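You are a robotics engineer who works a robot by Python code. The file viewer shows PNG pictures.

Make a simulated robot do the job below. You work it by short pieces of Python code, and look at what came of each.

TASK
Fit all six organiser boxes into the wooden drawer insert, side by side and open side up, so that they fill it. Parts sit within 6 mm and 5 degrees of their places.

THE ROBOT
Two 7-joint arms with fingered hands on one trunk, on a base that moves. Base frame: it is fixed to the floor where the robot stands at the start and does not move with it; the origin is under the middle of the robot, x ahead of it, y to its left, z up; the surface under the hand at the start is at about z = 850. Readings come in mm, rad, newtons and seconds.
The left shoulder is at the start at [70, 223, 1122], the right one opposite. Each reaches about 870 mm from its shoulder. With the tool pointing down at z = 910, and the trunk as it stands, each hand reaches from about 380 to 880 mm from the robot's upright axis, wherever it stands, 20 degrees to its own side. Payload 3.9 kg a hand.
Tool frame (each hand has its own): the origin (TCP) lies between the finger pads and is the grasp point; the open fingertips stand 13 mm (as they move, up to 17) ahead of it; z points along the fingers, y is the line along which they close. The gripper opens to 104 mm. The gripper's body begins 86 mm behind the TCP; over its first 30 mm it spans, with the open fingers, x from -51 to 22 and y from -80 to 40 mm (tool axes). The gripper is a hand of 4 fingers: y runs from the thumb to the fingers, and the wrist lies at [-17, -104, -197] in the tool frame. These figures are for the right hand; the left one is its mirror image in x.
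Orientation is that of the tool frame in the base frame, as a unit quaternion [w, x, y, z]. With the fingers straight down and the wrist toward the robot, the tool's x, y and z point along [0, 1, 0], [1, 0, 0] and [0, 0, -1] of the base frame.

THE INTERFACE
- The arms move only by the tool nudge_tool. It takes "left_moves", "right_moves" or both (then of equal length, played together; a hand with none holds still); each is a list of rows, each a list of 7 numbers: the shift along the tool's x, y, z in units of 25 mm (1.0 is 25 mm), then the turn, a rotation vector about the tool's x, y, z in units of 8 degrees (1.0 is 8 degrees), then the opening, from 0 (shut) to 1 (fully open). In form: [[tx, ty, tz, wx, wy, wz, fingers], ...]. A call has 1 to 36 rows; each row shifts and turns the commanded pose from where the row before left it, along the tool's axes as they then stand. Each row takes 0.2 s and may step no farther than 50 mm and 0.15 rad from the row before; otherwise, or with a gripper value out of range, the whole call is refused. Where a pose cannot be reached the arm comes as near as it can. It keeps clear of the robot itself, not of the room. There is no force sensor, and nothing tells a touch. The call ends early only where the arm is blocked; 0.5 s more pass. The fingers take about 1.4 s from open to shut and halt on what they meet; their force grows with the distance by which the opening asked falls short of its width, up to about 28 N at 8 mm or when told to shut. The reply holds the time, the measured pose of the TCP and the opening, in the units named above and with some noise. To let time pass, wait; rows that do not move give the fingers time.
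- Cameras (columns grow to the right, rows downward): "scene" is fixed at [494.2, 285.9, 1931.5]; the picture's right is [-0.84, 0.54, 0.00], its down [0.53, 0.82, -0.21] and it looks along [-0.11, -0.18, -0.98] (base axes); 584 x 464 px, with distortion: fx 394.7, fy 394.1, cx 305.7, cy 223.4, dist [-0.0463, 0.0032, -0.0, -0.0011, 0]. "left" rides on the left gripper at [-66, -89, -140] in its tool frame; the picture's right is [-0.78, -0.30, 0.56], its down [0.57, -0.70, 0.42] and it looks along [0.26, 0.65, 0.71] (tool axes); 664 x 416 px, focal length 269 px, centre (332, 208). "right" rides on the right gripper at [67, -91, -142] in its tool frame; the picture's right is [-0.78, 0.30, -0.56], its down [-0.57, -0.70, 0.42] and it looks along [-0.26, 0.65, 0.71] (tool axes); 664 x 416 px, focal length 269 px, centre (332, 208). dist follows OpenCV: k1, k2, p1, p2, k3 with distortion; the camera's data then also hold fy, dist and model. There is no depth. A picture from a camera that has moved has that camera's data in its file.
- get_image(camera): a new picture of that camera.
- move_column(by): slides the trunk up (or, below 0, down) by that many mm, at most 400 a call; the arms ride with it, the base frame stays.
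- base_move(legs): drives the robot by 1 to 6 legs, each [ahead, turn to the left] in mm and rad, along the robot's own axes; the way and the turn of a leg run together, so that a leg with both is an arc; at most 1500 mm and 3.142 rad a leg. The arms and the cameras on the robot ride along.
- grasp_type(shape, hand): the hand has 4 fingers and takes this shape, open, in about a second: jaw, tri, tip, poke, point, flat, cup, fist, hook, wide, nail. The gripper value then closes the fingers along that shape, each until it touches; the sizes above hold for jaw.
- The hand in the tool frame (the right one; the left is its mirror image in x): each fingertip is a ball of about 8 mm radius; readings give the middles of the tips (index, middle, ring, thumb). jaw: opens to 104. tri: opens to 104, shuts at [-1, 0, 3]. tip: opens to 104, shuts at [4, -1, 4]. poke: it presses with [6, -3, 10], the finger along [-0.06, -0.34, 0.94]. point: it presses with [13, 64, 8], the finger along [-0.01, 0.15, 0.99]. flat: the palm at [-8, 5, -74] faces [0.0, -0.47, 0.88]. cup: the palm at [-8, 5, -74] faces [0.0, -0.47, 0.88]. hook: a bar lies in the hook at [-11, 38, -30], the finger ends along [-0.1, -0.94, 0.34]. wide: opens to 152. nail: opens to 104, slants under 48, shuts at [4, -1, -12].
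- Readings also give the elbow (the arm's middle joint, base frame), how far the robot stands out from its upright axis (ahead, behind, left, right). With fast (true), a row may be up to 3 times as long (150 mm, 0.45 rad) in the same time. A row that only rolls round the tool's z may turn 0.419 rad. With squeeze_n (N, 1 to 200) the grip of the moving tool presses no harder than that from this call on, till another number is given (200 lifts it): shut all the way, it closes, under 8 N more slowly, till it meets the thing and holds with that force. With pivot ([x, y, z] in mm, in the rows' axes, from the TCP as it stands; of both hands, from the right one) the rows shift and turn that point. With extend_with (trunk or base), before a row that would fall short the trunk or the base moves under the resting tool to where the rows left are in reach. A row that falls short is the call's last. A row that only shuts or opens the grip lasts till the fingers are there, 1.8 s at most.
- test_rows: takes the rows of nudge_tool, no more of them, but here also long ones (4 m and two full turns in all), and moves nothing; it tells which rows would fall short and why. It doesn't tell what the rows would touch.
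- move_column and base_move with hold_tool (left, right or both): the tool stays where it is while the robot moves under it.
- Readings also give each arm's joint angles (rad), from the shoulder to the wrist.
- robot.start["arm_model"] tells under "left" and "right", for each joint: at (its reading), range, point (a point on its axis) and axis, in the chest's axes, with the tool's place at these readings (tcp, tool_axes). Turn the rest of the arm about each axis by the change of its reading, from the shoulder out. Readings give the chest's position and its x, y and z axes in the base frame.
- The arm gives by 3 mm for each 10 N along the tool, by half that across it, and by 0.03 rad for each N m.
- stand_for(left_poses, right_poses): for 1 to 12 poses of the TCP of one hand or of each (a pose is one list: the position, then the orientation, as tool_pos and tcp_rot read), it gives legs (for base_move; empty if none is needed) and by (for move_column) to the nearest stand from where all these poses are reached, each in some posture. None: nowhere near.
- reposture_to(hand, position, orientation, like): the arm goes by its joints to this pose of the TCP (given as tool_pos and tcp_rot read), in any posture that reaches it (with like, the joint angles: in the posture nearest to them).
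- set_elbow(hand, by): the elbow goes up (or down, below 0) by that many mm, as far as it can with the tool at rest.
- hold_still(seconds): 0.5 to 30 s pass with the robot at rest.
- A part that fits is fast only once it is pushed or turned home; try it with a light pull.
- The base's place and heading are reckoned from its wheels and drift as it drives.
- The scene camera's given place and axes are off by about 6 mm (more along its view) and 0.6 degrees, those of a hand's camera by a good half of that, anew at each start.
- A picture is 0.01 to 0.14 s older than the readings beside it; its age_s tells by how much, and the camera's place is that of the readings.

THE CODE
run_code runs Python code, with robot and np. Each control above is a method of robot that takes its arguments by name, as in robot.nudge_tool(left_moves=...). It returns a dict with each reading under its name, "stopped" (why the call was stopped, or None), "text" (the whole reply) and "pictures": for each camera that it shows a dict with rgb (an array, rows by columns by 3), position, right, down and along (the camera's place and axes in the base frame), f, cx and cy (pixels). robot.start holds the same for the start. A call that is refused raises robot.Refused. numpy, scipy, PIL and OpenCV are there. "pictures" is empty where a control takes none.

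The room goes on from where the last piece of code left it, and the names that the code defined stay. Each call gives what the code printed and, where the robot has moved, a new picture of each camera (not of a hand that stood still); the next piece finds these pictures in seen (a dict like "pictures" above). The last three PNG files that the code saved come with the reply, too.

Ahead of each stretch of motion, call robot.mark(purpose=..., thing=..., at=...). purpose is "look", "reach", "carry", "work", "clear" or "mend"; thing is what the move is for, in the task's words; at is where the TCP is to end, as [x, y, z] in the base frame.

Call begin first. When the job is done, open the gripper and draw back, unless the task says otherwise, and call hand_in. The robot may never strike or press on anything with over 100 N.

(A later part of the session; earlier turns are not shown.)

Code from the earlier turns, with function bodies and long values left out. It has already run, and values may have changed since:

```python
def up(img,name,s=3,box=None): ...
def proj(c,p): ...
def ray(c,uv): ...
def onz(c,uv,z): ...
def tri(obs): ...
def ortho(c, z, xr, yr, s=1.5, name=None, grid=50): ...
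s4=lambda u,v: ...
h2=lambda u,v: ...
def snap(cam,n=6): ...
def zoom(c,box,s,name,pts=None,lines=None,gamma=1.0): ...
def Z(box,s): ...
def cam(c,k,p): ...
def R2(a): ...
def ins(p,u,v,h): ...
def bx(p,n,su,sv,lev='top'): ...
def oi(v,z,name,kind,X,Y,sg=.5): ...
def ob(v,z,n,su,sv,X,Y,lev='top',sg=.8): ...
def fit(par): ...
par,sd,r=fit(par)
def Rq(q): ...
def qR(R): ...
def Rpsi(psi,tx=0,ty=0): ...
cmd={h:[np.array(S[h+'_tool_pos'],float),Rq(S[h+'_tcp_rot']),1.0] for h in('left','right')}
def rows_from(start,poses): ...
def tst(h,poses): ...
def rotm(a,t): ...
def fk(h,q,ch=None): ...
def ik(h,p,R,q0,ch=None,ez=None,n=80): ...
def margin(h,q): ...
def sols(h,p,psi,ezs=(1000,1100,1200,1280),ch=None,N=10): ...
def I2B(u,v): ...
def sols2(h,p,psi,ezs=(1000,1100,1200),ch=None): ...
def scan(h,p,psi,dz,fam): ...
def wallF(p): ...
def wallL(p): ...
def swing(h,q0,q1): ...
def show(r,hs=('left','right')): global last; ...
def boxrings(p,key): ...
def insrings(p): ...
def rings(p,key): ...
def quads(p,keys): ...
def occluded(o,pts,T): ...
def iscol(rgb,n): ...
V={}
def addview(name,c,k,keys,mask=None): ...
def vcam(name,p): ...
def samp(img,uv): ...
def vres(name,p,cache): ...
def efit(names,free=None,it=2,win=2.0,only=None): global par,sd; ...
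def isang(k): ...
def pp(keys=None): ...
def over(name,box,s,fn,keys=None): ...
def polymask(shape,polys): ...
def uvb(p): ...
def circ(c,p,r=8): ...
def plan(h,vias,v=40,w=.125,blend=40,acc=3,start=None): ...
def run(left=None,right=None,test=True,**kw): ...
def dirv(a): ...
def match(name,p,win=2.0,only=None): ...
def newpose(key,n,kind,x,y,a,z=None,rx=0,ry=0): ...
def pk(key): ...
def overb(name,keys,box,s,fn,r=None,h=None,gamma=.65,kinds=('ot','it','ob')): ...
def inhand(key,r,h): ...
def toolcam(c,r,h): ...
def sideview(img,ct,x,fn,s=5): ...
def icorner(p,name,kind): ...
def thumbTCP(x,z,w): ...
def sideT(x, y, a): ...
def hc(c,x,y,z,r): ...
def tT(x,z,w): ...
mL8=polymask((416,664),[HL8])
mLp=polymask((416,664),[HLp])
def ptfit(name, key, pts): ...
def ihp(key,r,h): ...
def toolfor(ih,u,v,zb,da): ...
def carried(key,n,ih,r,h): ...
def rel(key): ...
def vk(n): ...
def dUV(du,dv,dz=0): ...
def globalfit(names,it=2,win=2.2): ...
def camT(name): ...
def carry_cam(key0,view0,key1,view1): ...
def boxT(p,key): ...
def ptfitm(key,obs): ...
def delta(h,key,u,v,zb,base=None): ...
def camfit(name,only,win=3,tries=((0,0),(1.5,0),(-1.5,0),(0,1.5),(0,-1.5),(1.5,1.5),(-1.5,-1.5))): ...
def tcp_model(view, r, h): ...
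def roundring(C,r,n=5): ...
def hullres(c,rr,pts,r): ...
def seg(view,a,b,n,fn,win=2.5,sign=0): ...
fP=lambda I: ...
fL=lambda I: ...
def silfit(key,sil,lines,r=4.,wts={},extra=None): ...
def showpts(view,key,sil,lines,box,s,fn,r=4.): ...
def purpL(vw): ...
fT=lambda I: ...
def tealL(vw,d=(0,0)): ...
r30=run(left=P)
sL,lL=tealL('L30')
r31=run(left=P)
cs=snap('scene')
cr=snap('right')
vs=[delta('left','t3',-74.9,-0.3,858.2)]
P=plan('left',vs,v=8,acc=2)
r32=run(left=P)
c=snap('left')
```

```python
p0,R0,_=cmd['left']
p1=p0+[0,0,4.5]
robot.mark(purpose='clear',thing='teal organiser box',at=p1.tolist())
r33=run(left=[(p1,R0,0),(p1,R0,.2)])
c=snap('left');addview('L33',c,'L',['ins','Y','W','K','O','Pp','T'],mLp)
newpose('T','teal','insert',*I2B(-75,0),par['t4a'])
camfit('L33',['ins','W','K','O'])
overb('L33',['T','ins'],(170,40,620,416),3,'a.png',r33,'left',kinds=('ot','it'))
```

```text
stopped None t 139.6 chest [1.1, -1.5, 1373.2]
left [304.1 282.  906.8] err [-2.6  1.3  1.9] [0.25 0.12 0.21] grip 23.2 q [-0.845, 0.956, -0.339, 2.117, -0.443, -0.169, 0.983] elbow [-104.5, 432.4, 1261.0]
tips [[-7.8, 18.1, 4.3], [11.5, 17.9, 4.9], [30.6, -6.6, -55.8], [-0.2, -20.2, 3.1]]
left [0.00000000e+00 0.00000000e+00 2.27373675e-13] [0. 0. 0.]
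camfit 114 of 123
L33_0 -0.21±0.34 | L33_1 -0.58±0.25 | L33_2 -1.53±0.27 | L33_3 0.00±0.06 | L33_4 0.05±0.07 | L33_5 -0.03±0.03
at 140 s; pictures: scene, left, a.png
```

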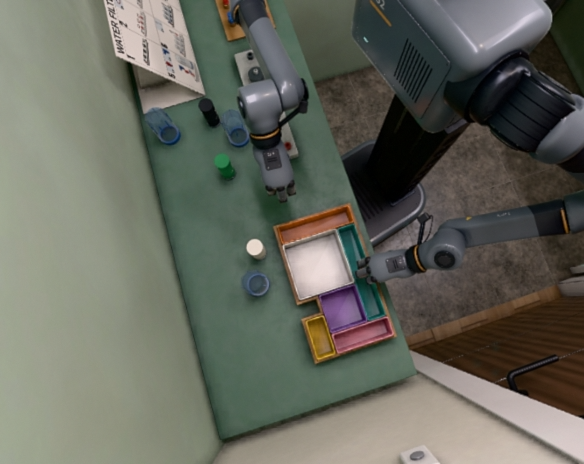

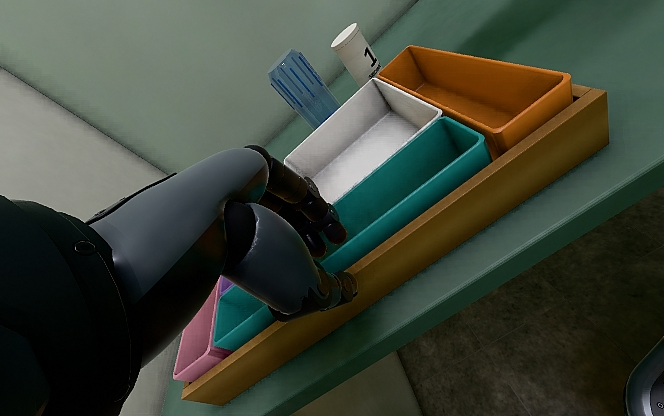

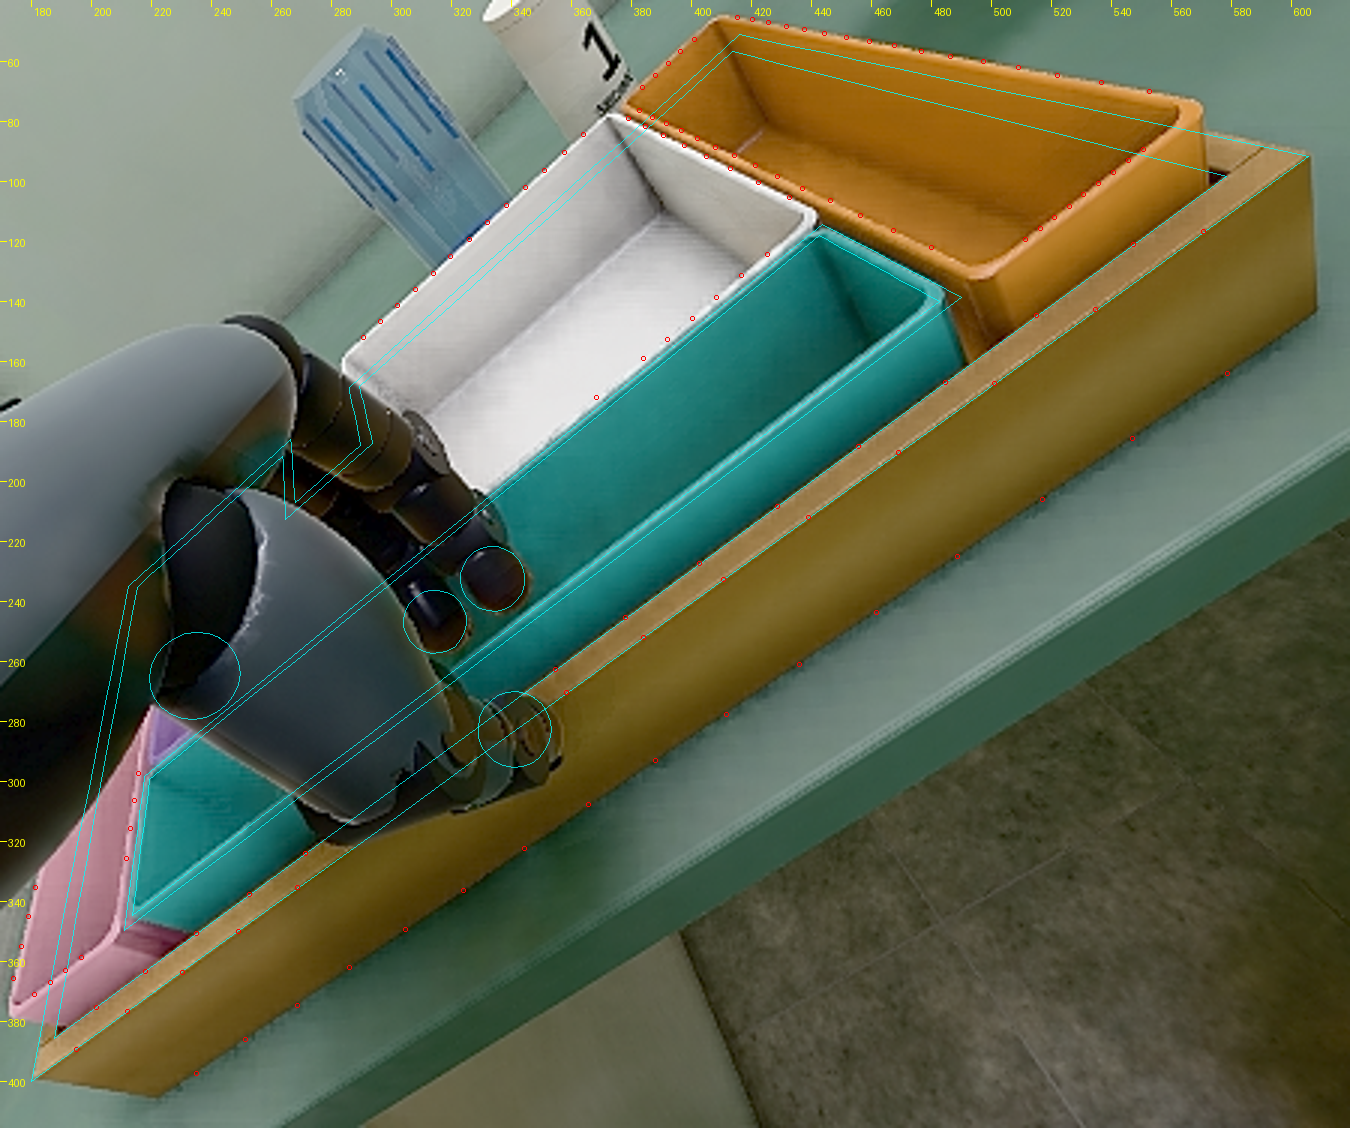

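```python
p0,R0,g0=cmd['left']
end=p0+[0,20,150]
robot.mark(purpose='clear',thing='teal organiser box',at=end.tolist())
P=plan('left',[(p0+[0,0,45],R0,g0),(end,R0,1.)],v=30,blend=20)
pr,Rr,gr=cmd['right']
PR=[(pr,Rr,g) for _,_,g in P]
r34=run(left=P,right=PR)
```

```text
8 rows; TEST left hand would fall short: row 6, 7, 8 (row 6: joint 1 at its end (1 is at the shoulder); short by 21.0 mm and 0.0 rad; another posture of the arm reaches the last pose; with extend_with the robot looks for a place from which the rows are in reach)
left fingertips at the last pose, as now bent (base frame): [[319.0, 289.0, 1055.0], [325.0, 307.0, 1055.0], [297.0, 336.0, 1108.0], [286.0, 309.0, 1049.0]]
right fingertips at the last pose, as now bent (base frame): [[384.0, 33.0, 1035.0], [401.0, 25.0, 1035.0], [410.0, -5.0, 1093.0], [378.0, -6.0, 1036.0]]
at 140 s; pictures: scene
```

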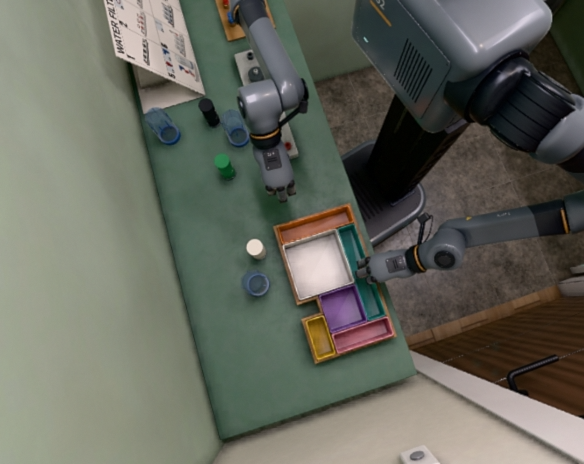

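```python
for d,R1 in (([0,40,125],Rpsi(-15)),([15,50,135],Rpsi(-15)),([30,60,140],Rpsi(-15)),([0,0,110],Rpsi(-15))):
    end=p0+d
    P=plan('left',[(p0+[0,0,45],R0,g0),(end,R1,1.)],v=30,blend=20)
    print(d,tst('left',P)['text'][:200])
```

```text
[0, 40, 125] left hand would fall short: row 6, 7, 8 (row 6: joint 1, 4 at its end (1 is at the shoulder); short by 3.0 mm and 0.0 rad; another posture of the arm reaches the last pose; with extend_with the robot 
[15, 50, 135] left hand would fall short: row 7, 8 (row 7: joint 1, 4 at its end (1 is at the shoulder); short by 17.0 mm and 0.035 rad; another posture of the arm reaches the last pose; with extend_with the robot 
[30, 60, 140] left hand would fall short: row 7, 8 (row 7: joint 1, 4 at its end (1 is at the shoulder); short by 8.0 mm and 0.017 rad; another posture of the arm reaches the last pose; with extend_with the robot l
[0, 0, 110] left hand would fall short: row 8 (row 8: joint 1, 4 at its end (1 is at the shoulder); short by 4.0 mm and 0.017 rad; another posture of the arm reaches the last pose; with extend_with the robot look
at 140 s; pictures: scene
```

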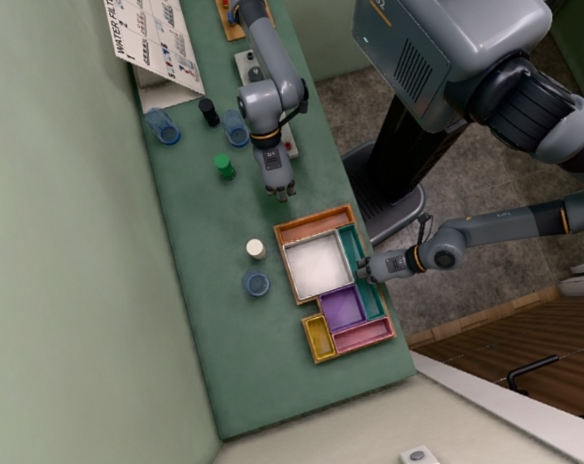

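```python
for d,R1 in (([60,40,150],Rpsi(-15)),([80,20,150],Rpsi(-15)),([100,0,150],Rpsi(-15)),([60,20,140],R0),([90,20,150],R0),([30,100,140],R0),([0,0,90],R0),([0,0,95],Rpsi(-15))):
    end=p0+d
    P=plan('left',[(p0+[0,0,45],R0,g0),(end,R1,1.)],v=30,blend=20)
    print(d,tst('left',P)['text'][:130])
```

```text
[60, 40, 150] every row is in reach
left fingertips at the last pose, as now bent (base frame): [[379.0, 310.0, 1051.0], [384.0, 328.0, 1051.0],
[80, 20, 150] every row is in reach
left fingertips at the last pose, as now bent (base frame): [[400.0, 290.0, 1051.0], [404.0, 308.0, 1051.0],
[100, 0, 150] every row is in reach
left fingertips at the last pose, as now bent (base frame): [[420.0, 270.0, 1051.0], [425.0, 288.0, 1051.0],
[60, 20, 140] every row is in reach
left fingertips at the last pose, as now bent (base frame): [[379.0, 289.0, 1045.0], [385.0, 307.0, 1045.0],
[90, 20, 150] every row is in reach
left fingertips at the last pose, as now bent (base frame): [[409.0, 289.0, 1055.0], [415.0, 307.0, 1055.0],
[30, 100, 140] every row is in reach
left fingertips at the last pose, as now bent (base frame): [[349.0, 369.0, 1045.0], [355.0, 387.0, 1045.0],
[0, 0, 90] every row is in reach
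left fingertips at the last pose, as now bent (base frame): [[319.0, 269.0, 995.0], [325.0, 287.0, 995.0], [
[0, 0, 95] every row is in reach
left fingertips at the last pose, as now bent (base frame): [[319.0, 270.0, 996.0], [324.0, 288.0, 996.0], [
at 140 s; pictures: scene
```

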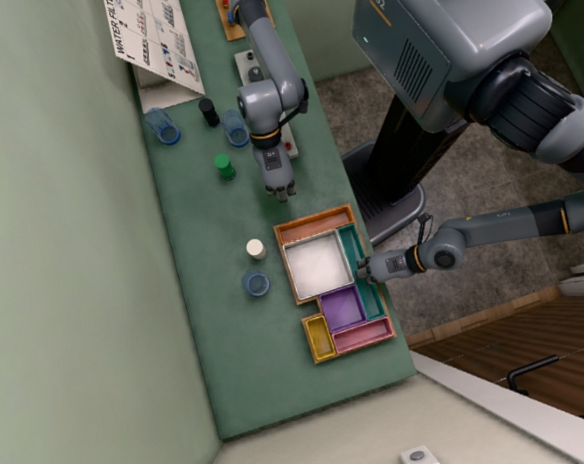

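```python
end=p0+[30,100,140]
robot.mark(purpose='clear',thing='teal organiser box',at=end.tolist())
P=plan('left',[(p0+[0,0,45],R0,g0),(end,R0,1.)],v=30,blend=20)
PR=[(pr,Rr,g) for _,_,g in P]
r34=run(left=P,right=PR)
ks=['Y','W','K','O','Pp','T']
c=snap('left');addview('L34',c,'L',['ins']+ks,mLp)
cr=snap('right');addview('R34',cr,'R',['ins']+ks,V['R17']['mask'])
cs=snap('scene');addview('S34',cs,'S',['ins']+ks)
camfit('L34',['ins']+ks);camfit('R34',['ins']+ks)
efit(['L34','R34','S34','L33'],sum([pk(k) for k in ks],[])+vk('L34')+vk('R34'),it=2,win=1.5)
nom={'Y':(75.2,125.3),'W':(25.1,-50.1),'K':(-25.1,150.4),'O':(0,-150.4),'Pp':(0,75.2),'T':(-75.2,0)}
for k in ks:
    R_,t_=boxT(par,k);u=uvb(t_);print(k,u.round(1),'off',np.linalg.norm(u-nom[k]).round(1),'yaw',round((np.degrees(par[k+'a']-par['ia'])+45)%90-45,2))
overb('L34',['ins']+ks,(150,0,664,416),2,'a.png',kinds=('ot',))
overb('R34',['ins']+ks,(130,20,380,290),4,'b.png',kinds=('ot',))
overb('S34',['ins']+ks,(265,195,415,375),6,'c.png',kinds=('ot',))
```

```text
stopped None t 143.1 chest [1.3, 0.9, 1371.6]
left [ 336.4  383.5 1046.2] err [-0.3  2.8  1.3] [0.25 0.12 0.21] grip 96.5 q [-1.166, 1.075, 0.436, 2.466, 1.065, -0.394, -0.086] elbow [-119.8, 447.8, 1346.5]
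right [ 385.1   12.5 1038. ] err [ 0.1  2.5 -2. ] [0.25 0.07 0.3 ] grip 101.2 q [0.524, 0.864, -1.052, 2.346, 0.754, -1.049, 0.19] elbow [222.8, -410.8, 1205.7]
tips [[-11.8, 59.3, 3.1], [10.0, 60.2, 4.2], [30.7, -7.2, -54.5], [0.0, -60.2, 1.4]]
tips [[11.2, 59.1, 2.7], [-11.3, 59.5, 3.6], [-30.3, -7.0, -54.1], [-0.2, -59.9, 1.2]]
left [0.05       0.11055416 0.04714045] [4.71404521e-05 4.71404521e-05 1.06718737e-04]
right [0.05 0.05 0.  ] [5.55111512e-17 3.72677996e-05 4.71404521e-05]
scene [0.00000000e+00 5.68434189e-14 0.00000000e+00] [0.00000000e+00 0.00000000e+00 1.11022302e-16]
camfit 187 of 212
L34_0 -0.13±0.36 | L34_1 0.52±0.34 | L34_2 -1.44±0.24 | L34_3 0.02±0.05 | L34_4 0.09±0.06 | L34_5 0.02±0.05
camfit 113 of 154
R34_0 -0.07±0.42 | R34_1 -0.39±0.34 | R34_2 0.38±0.36 | R34_3 0.02±0.05 | R34_4 -0.05±0.06 | R34_5 0.02±0.07
n {'L34': 224, 'R34': 162, 'S34': 122, 'L33': 143} med [0.33, 0.53, 0.73, 0.4]
Y [ 77.  125.1] off 1.8 yaw -0.5
W [ 25.6 -52.1] off 2.0 yaw 0.36
K [-25.9 151.6] off 1.4 yaw 0.05
O [  -0.7 -152.4] off 2.1 yaw -0.01
Pp [ 0.9 75.1] off 0.9 yaw -0.41
T [-73.8  -0. ] off 1.4 yaw 0.06
at 145 s; pictures: scene, right, left, a.png, b.png, c.png
```

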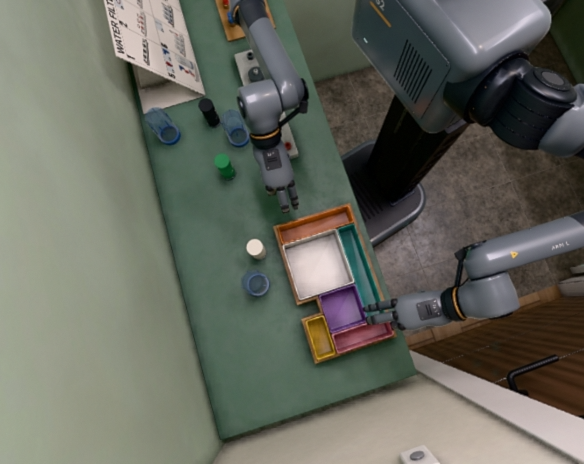

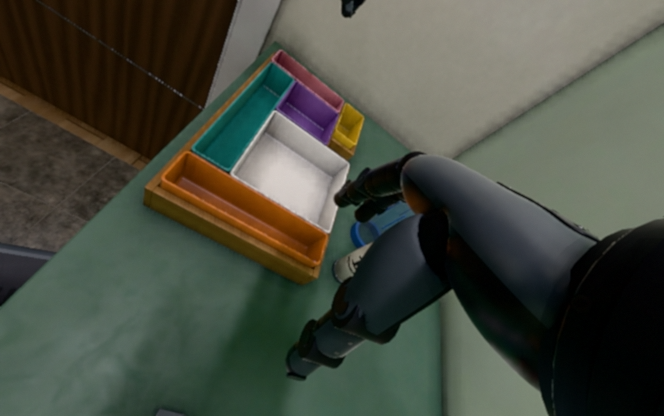

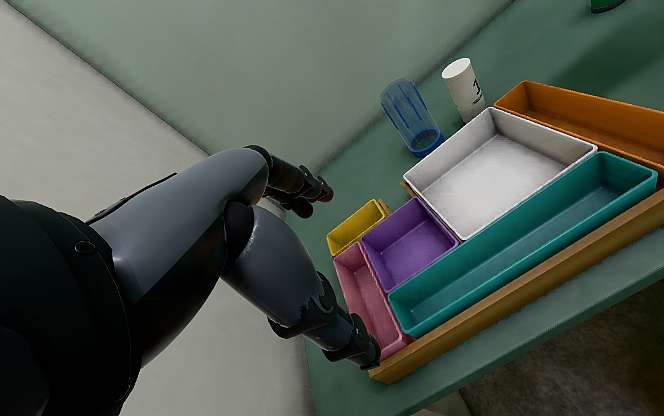

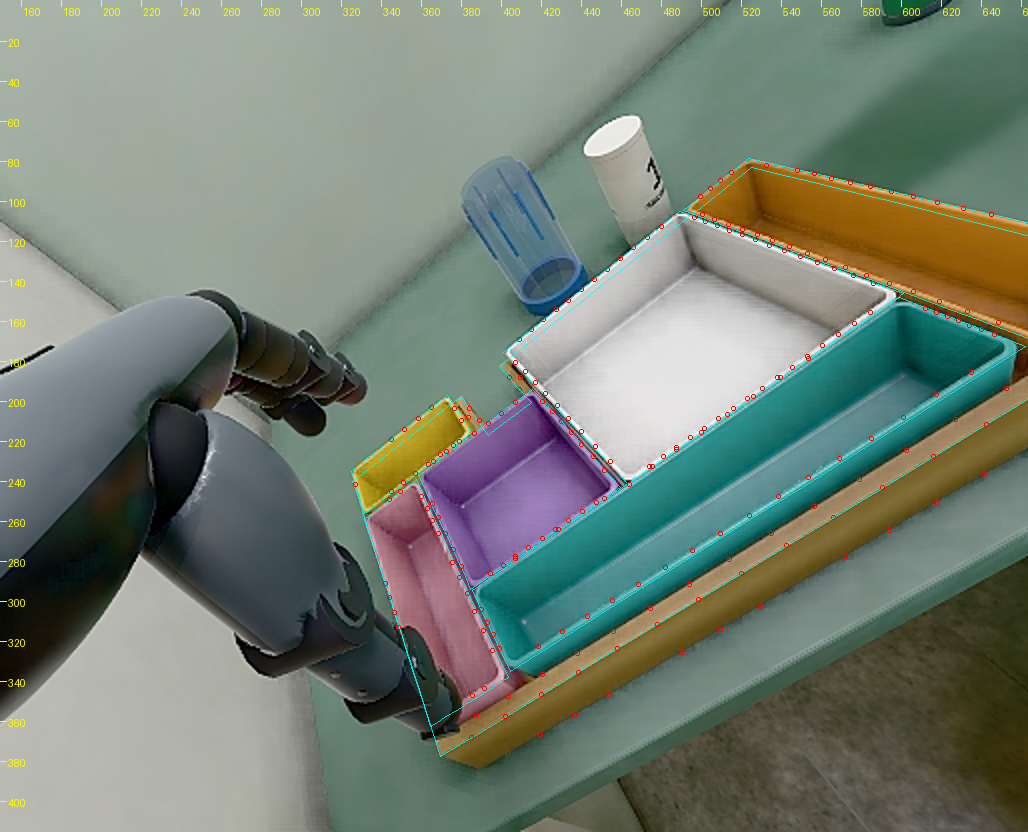

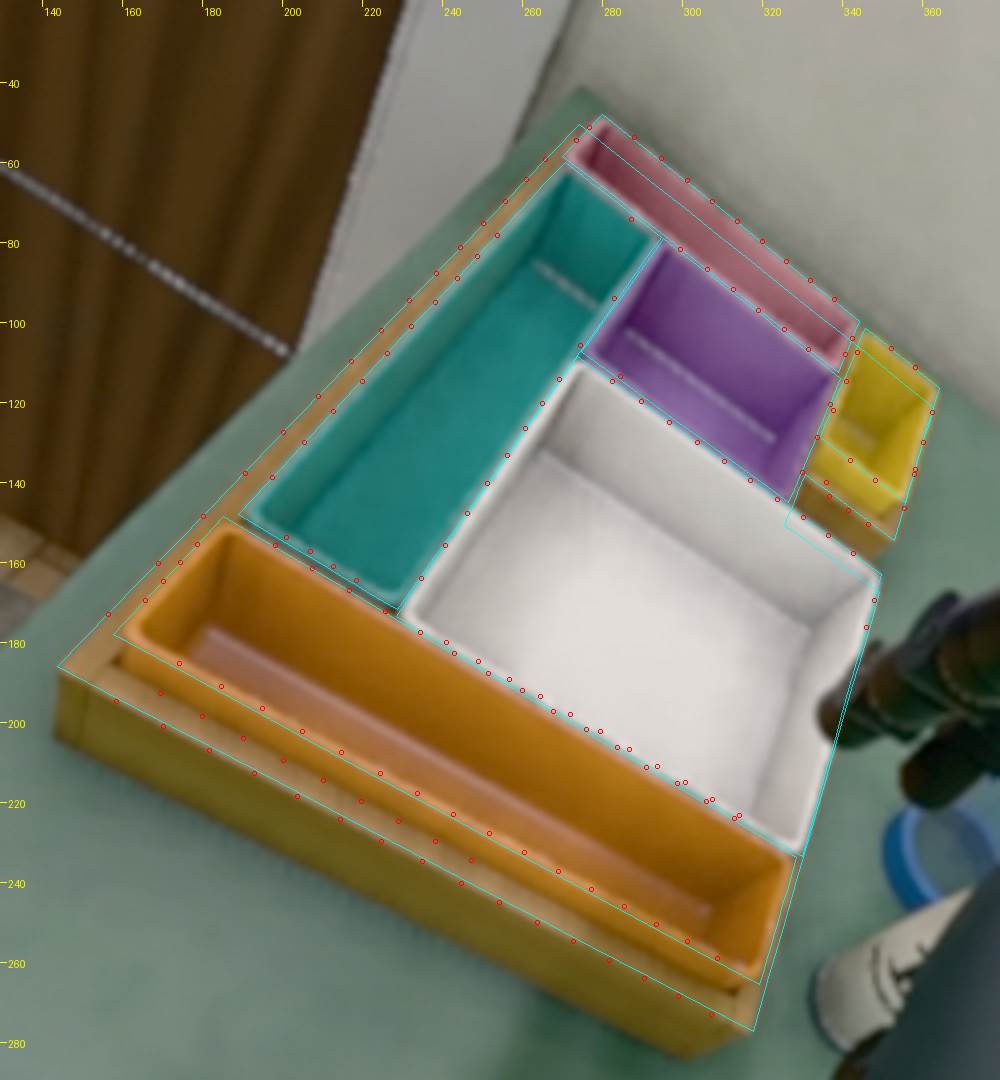

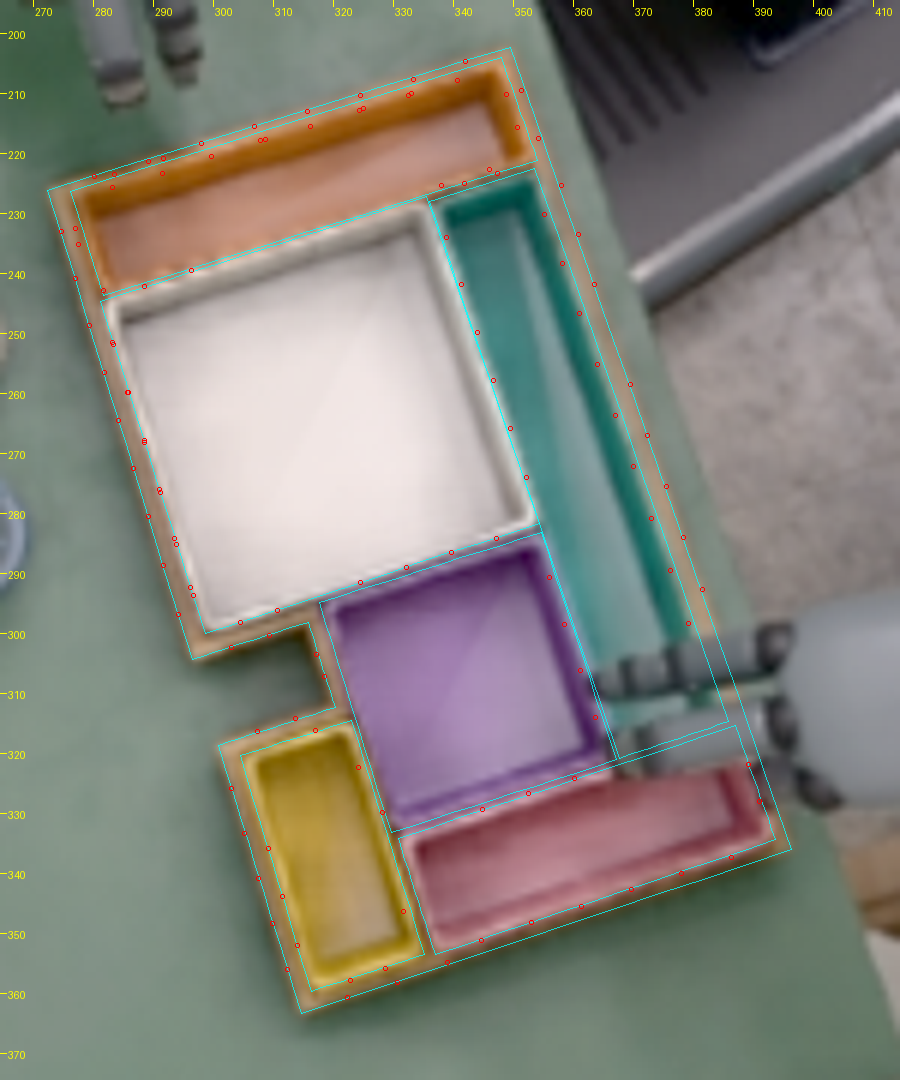

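```python
from PIL import Image
A=robot.start['pictures']['scene']['rgb'];B=cs['rgb']
im=np.concatenate([A[0:440,90:420],B[0:440,90:420]],1)
Image.fromarray(im).resize((im.shape[1]*2,im.shape[0]*2),Image.BICUBIC).save('a.png')
```

```text
at 145 s; pictures: a.png
```

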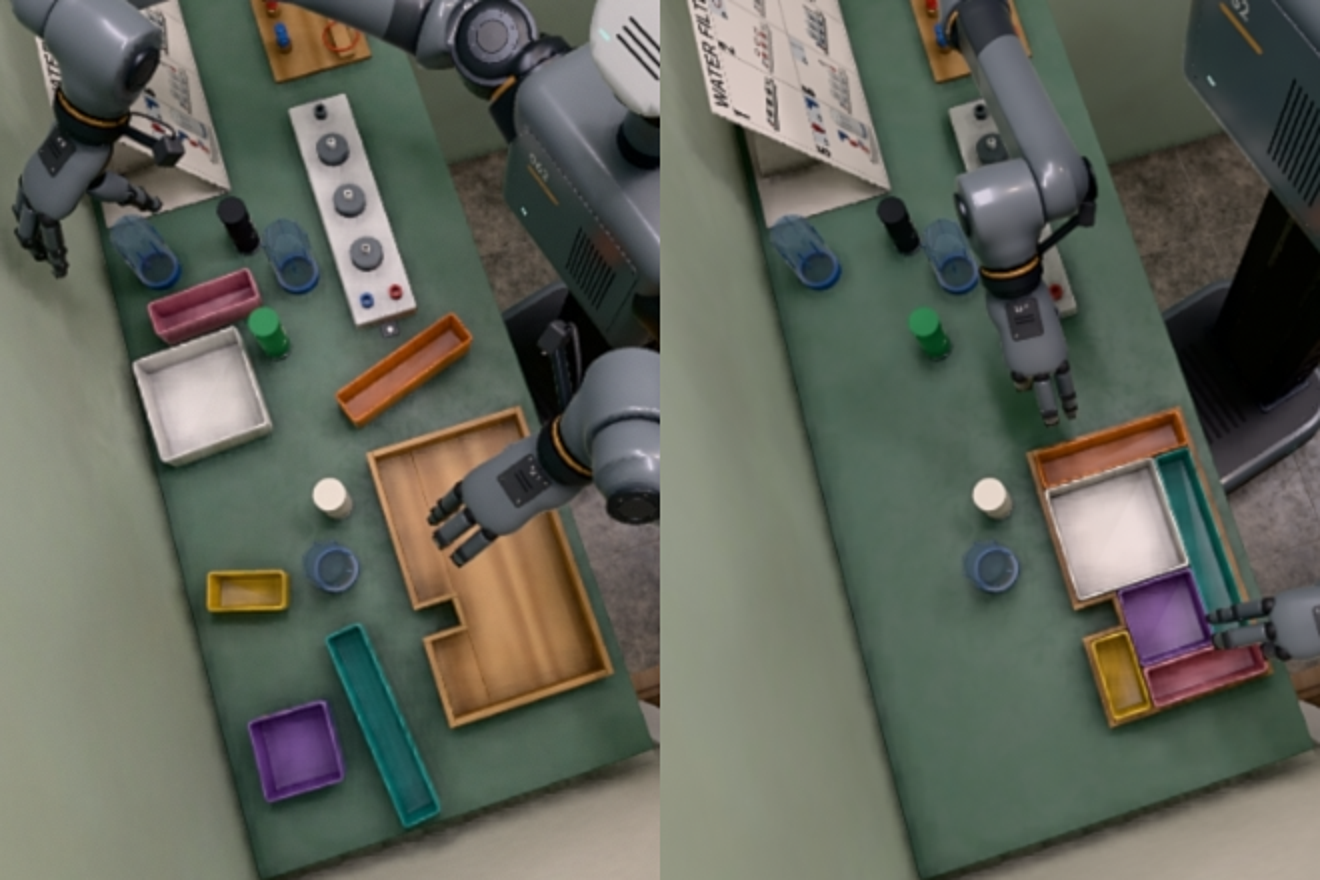

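Request:
hand_in()

```text
Handed in.
```

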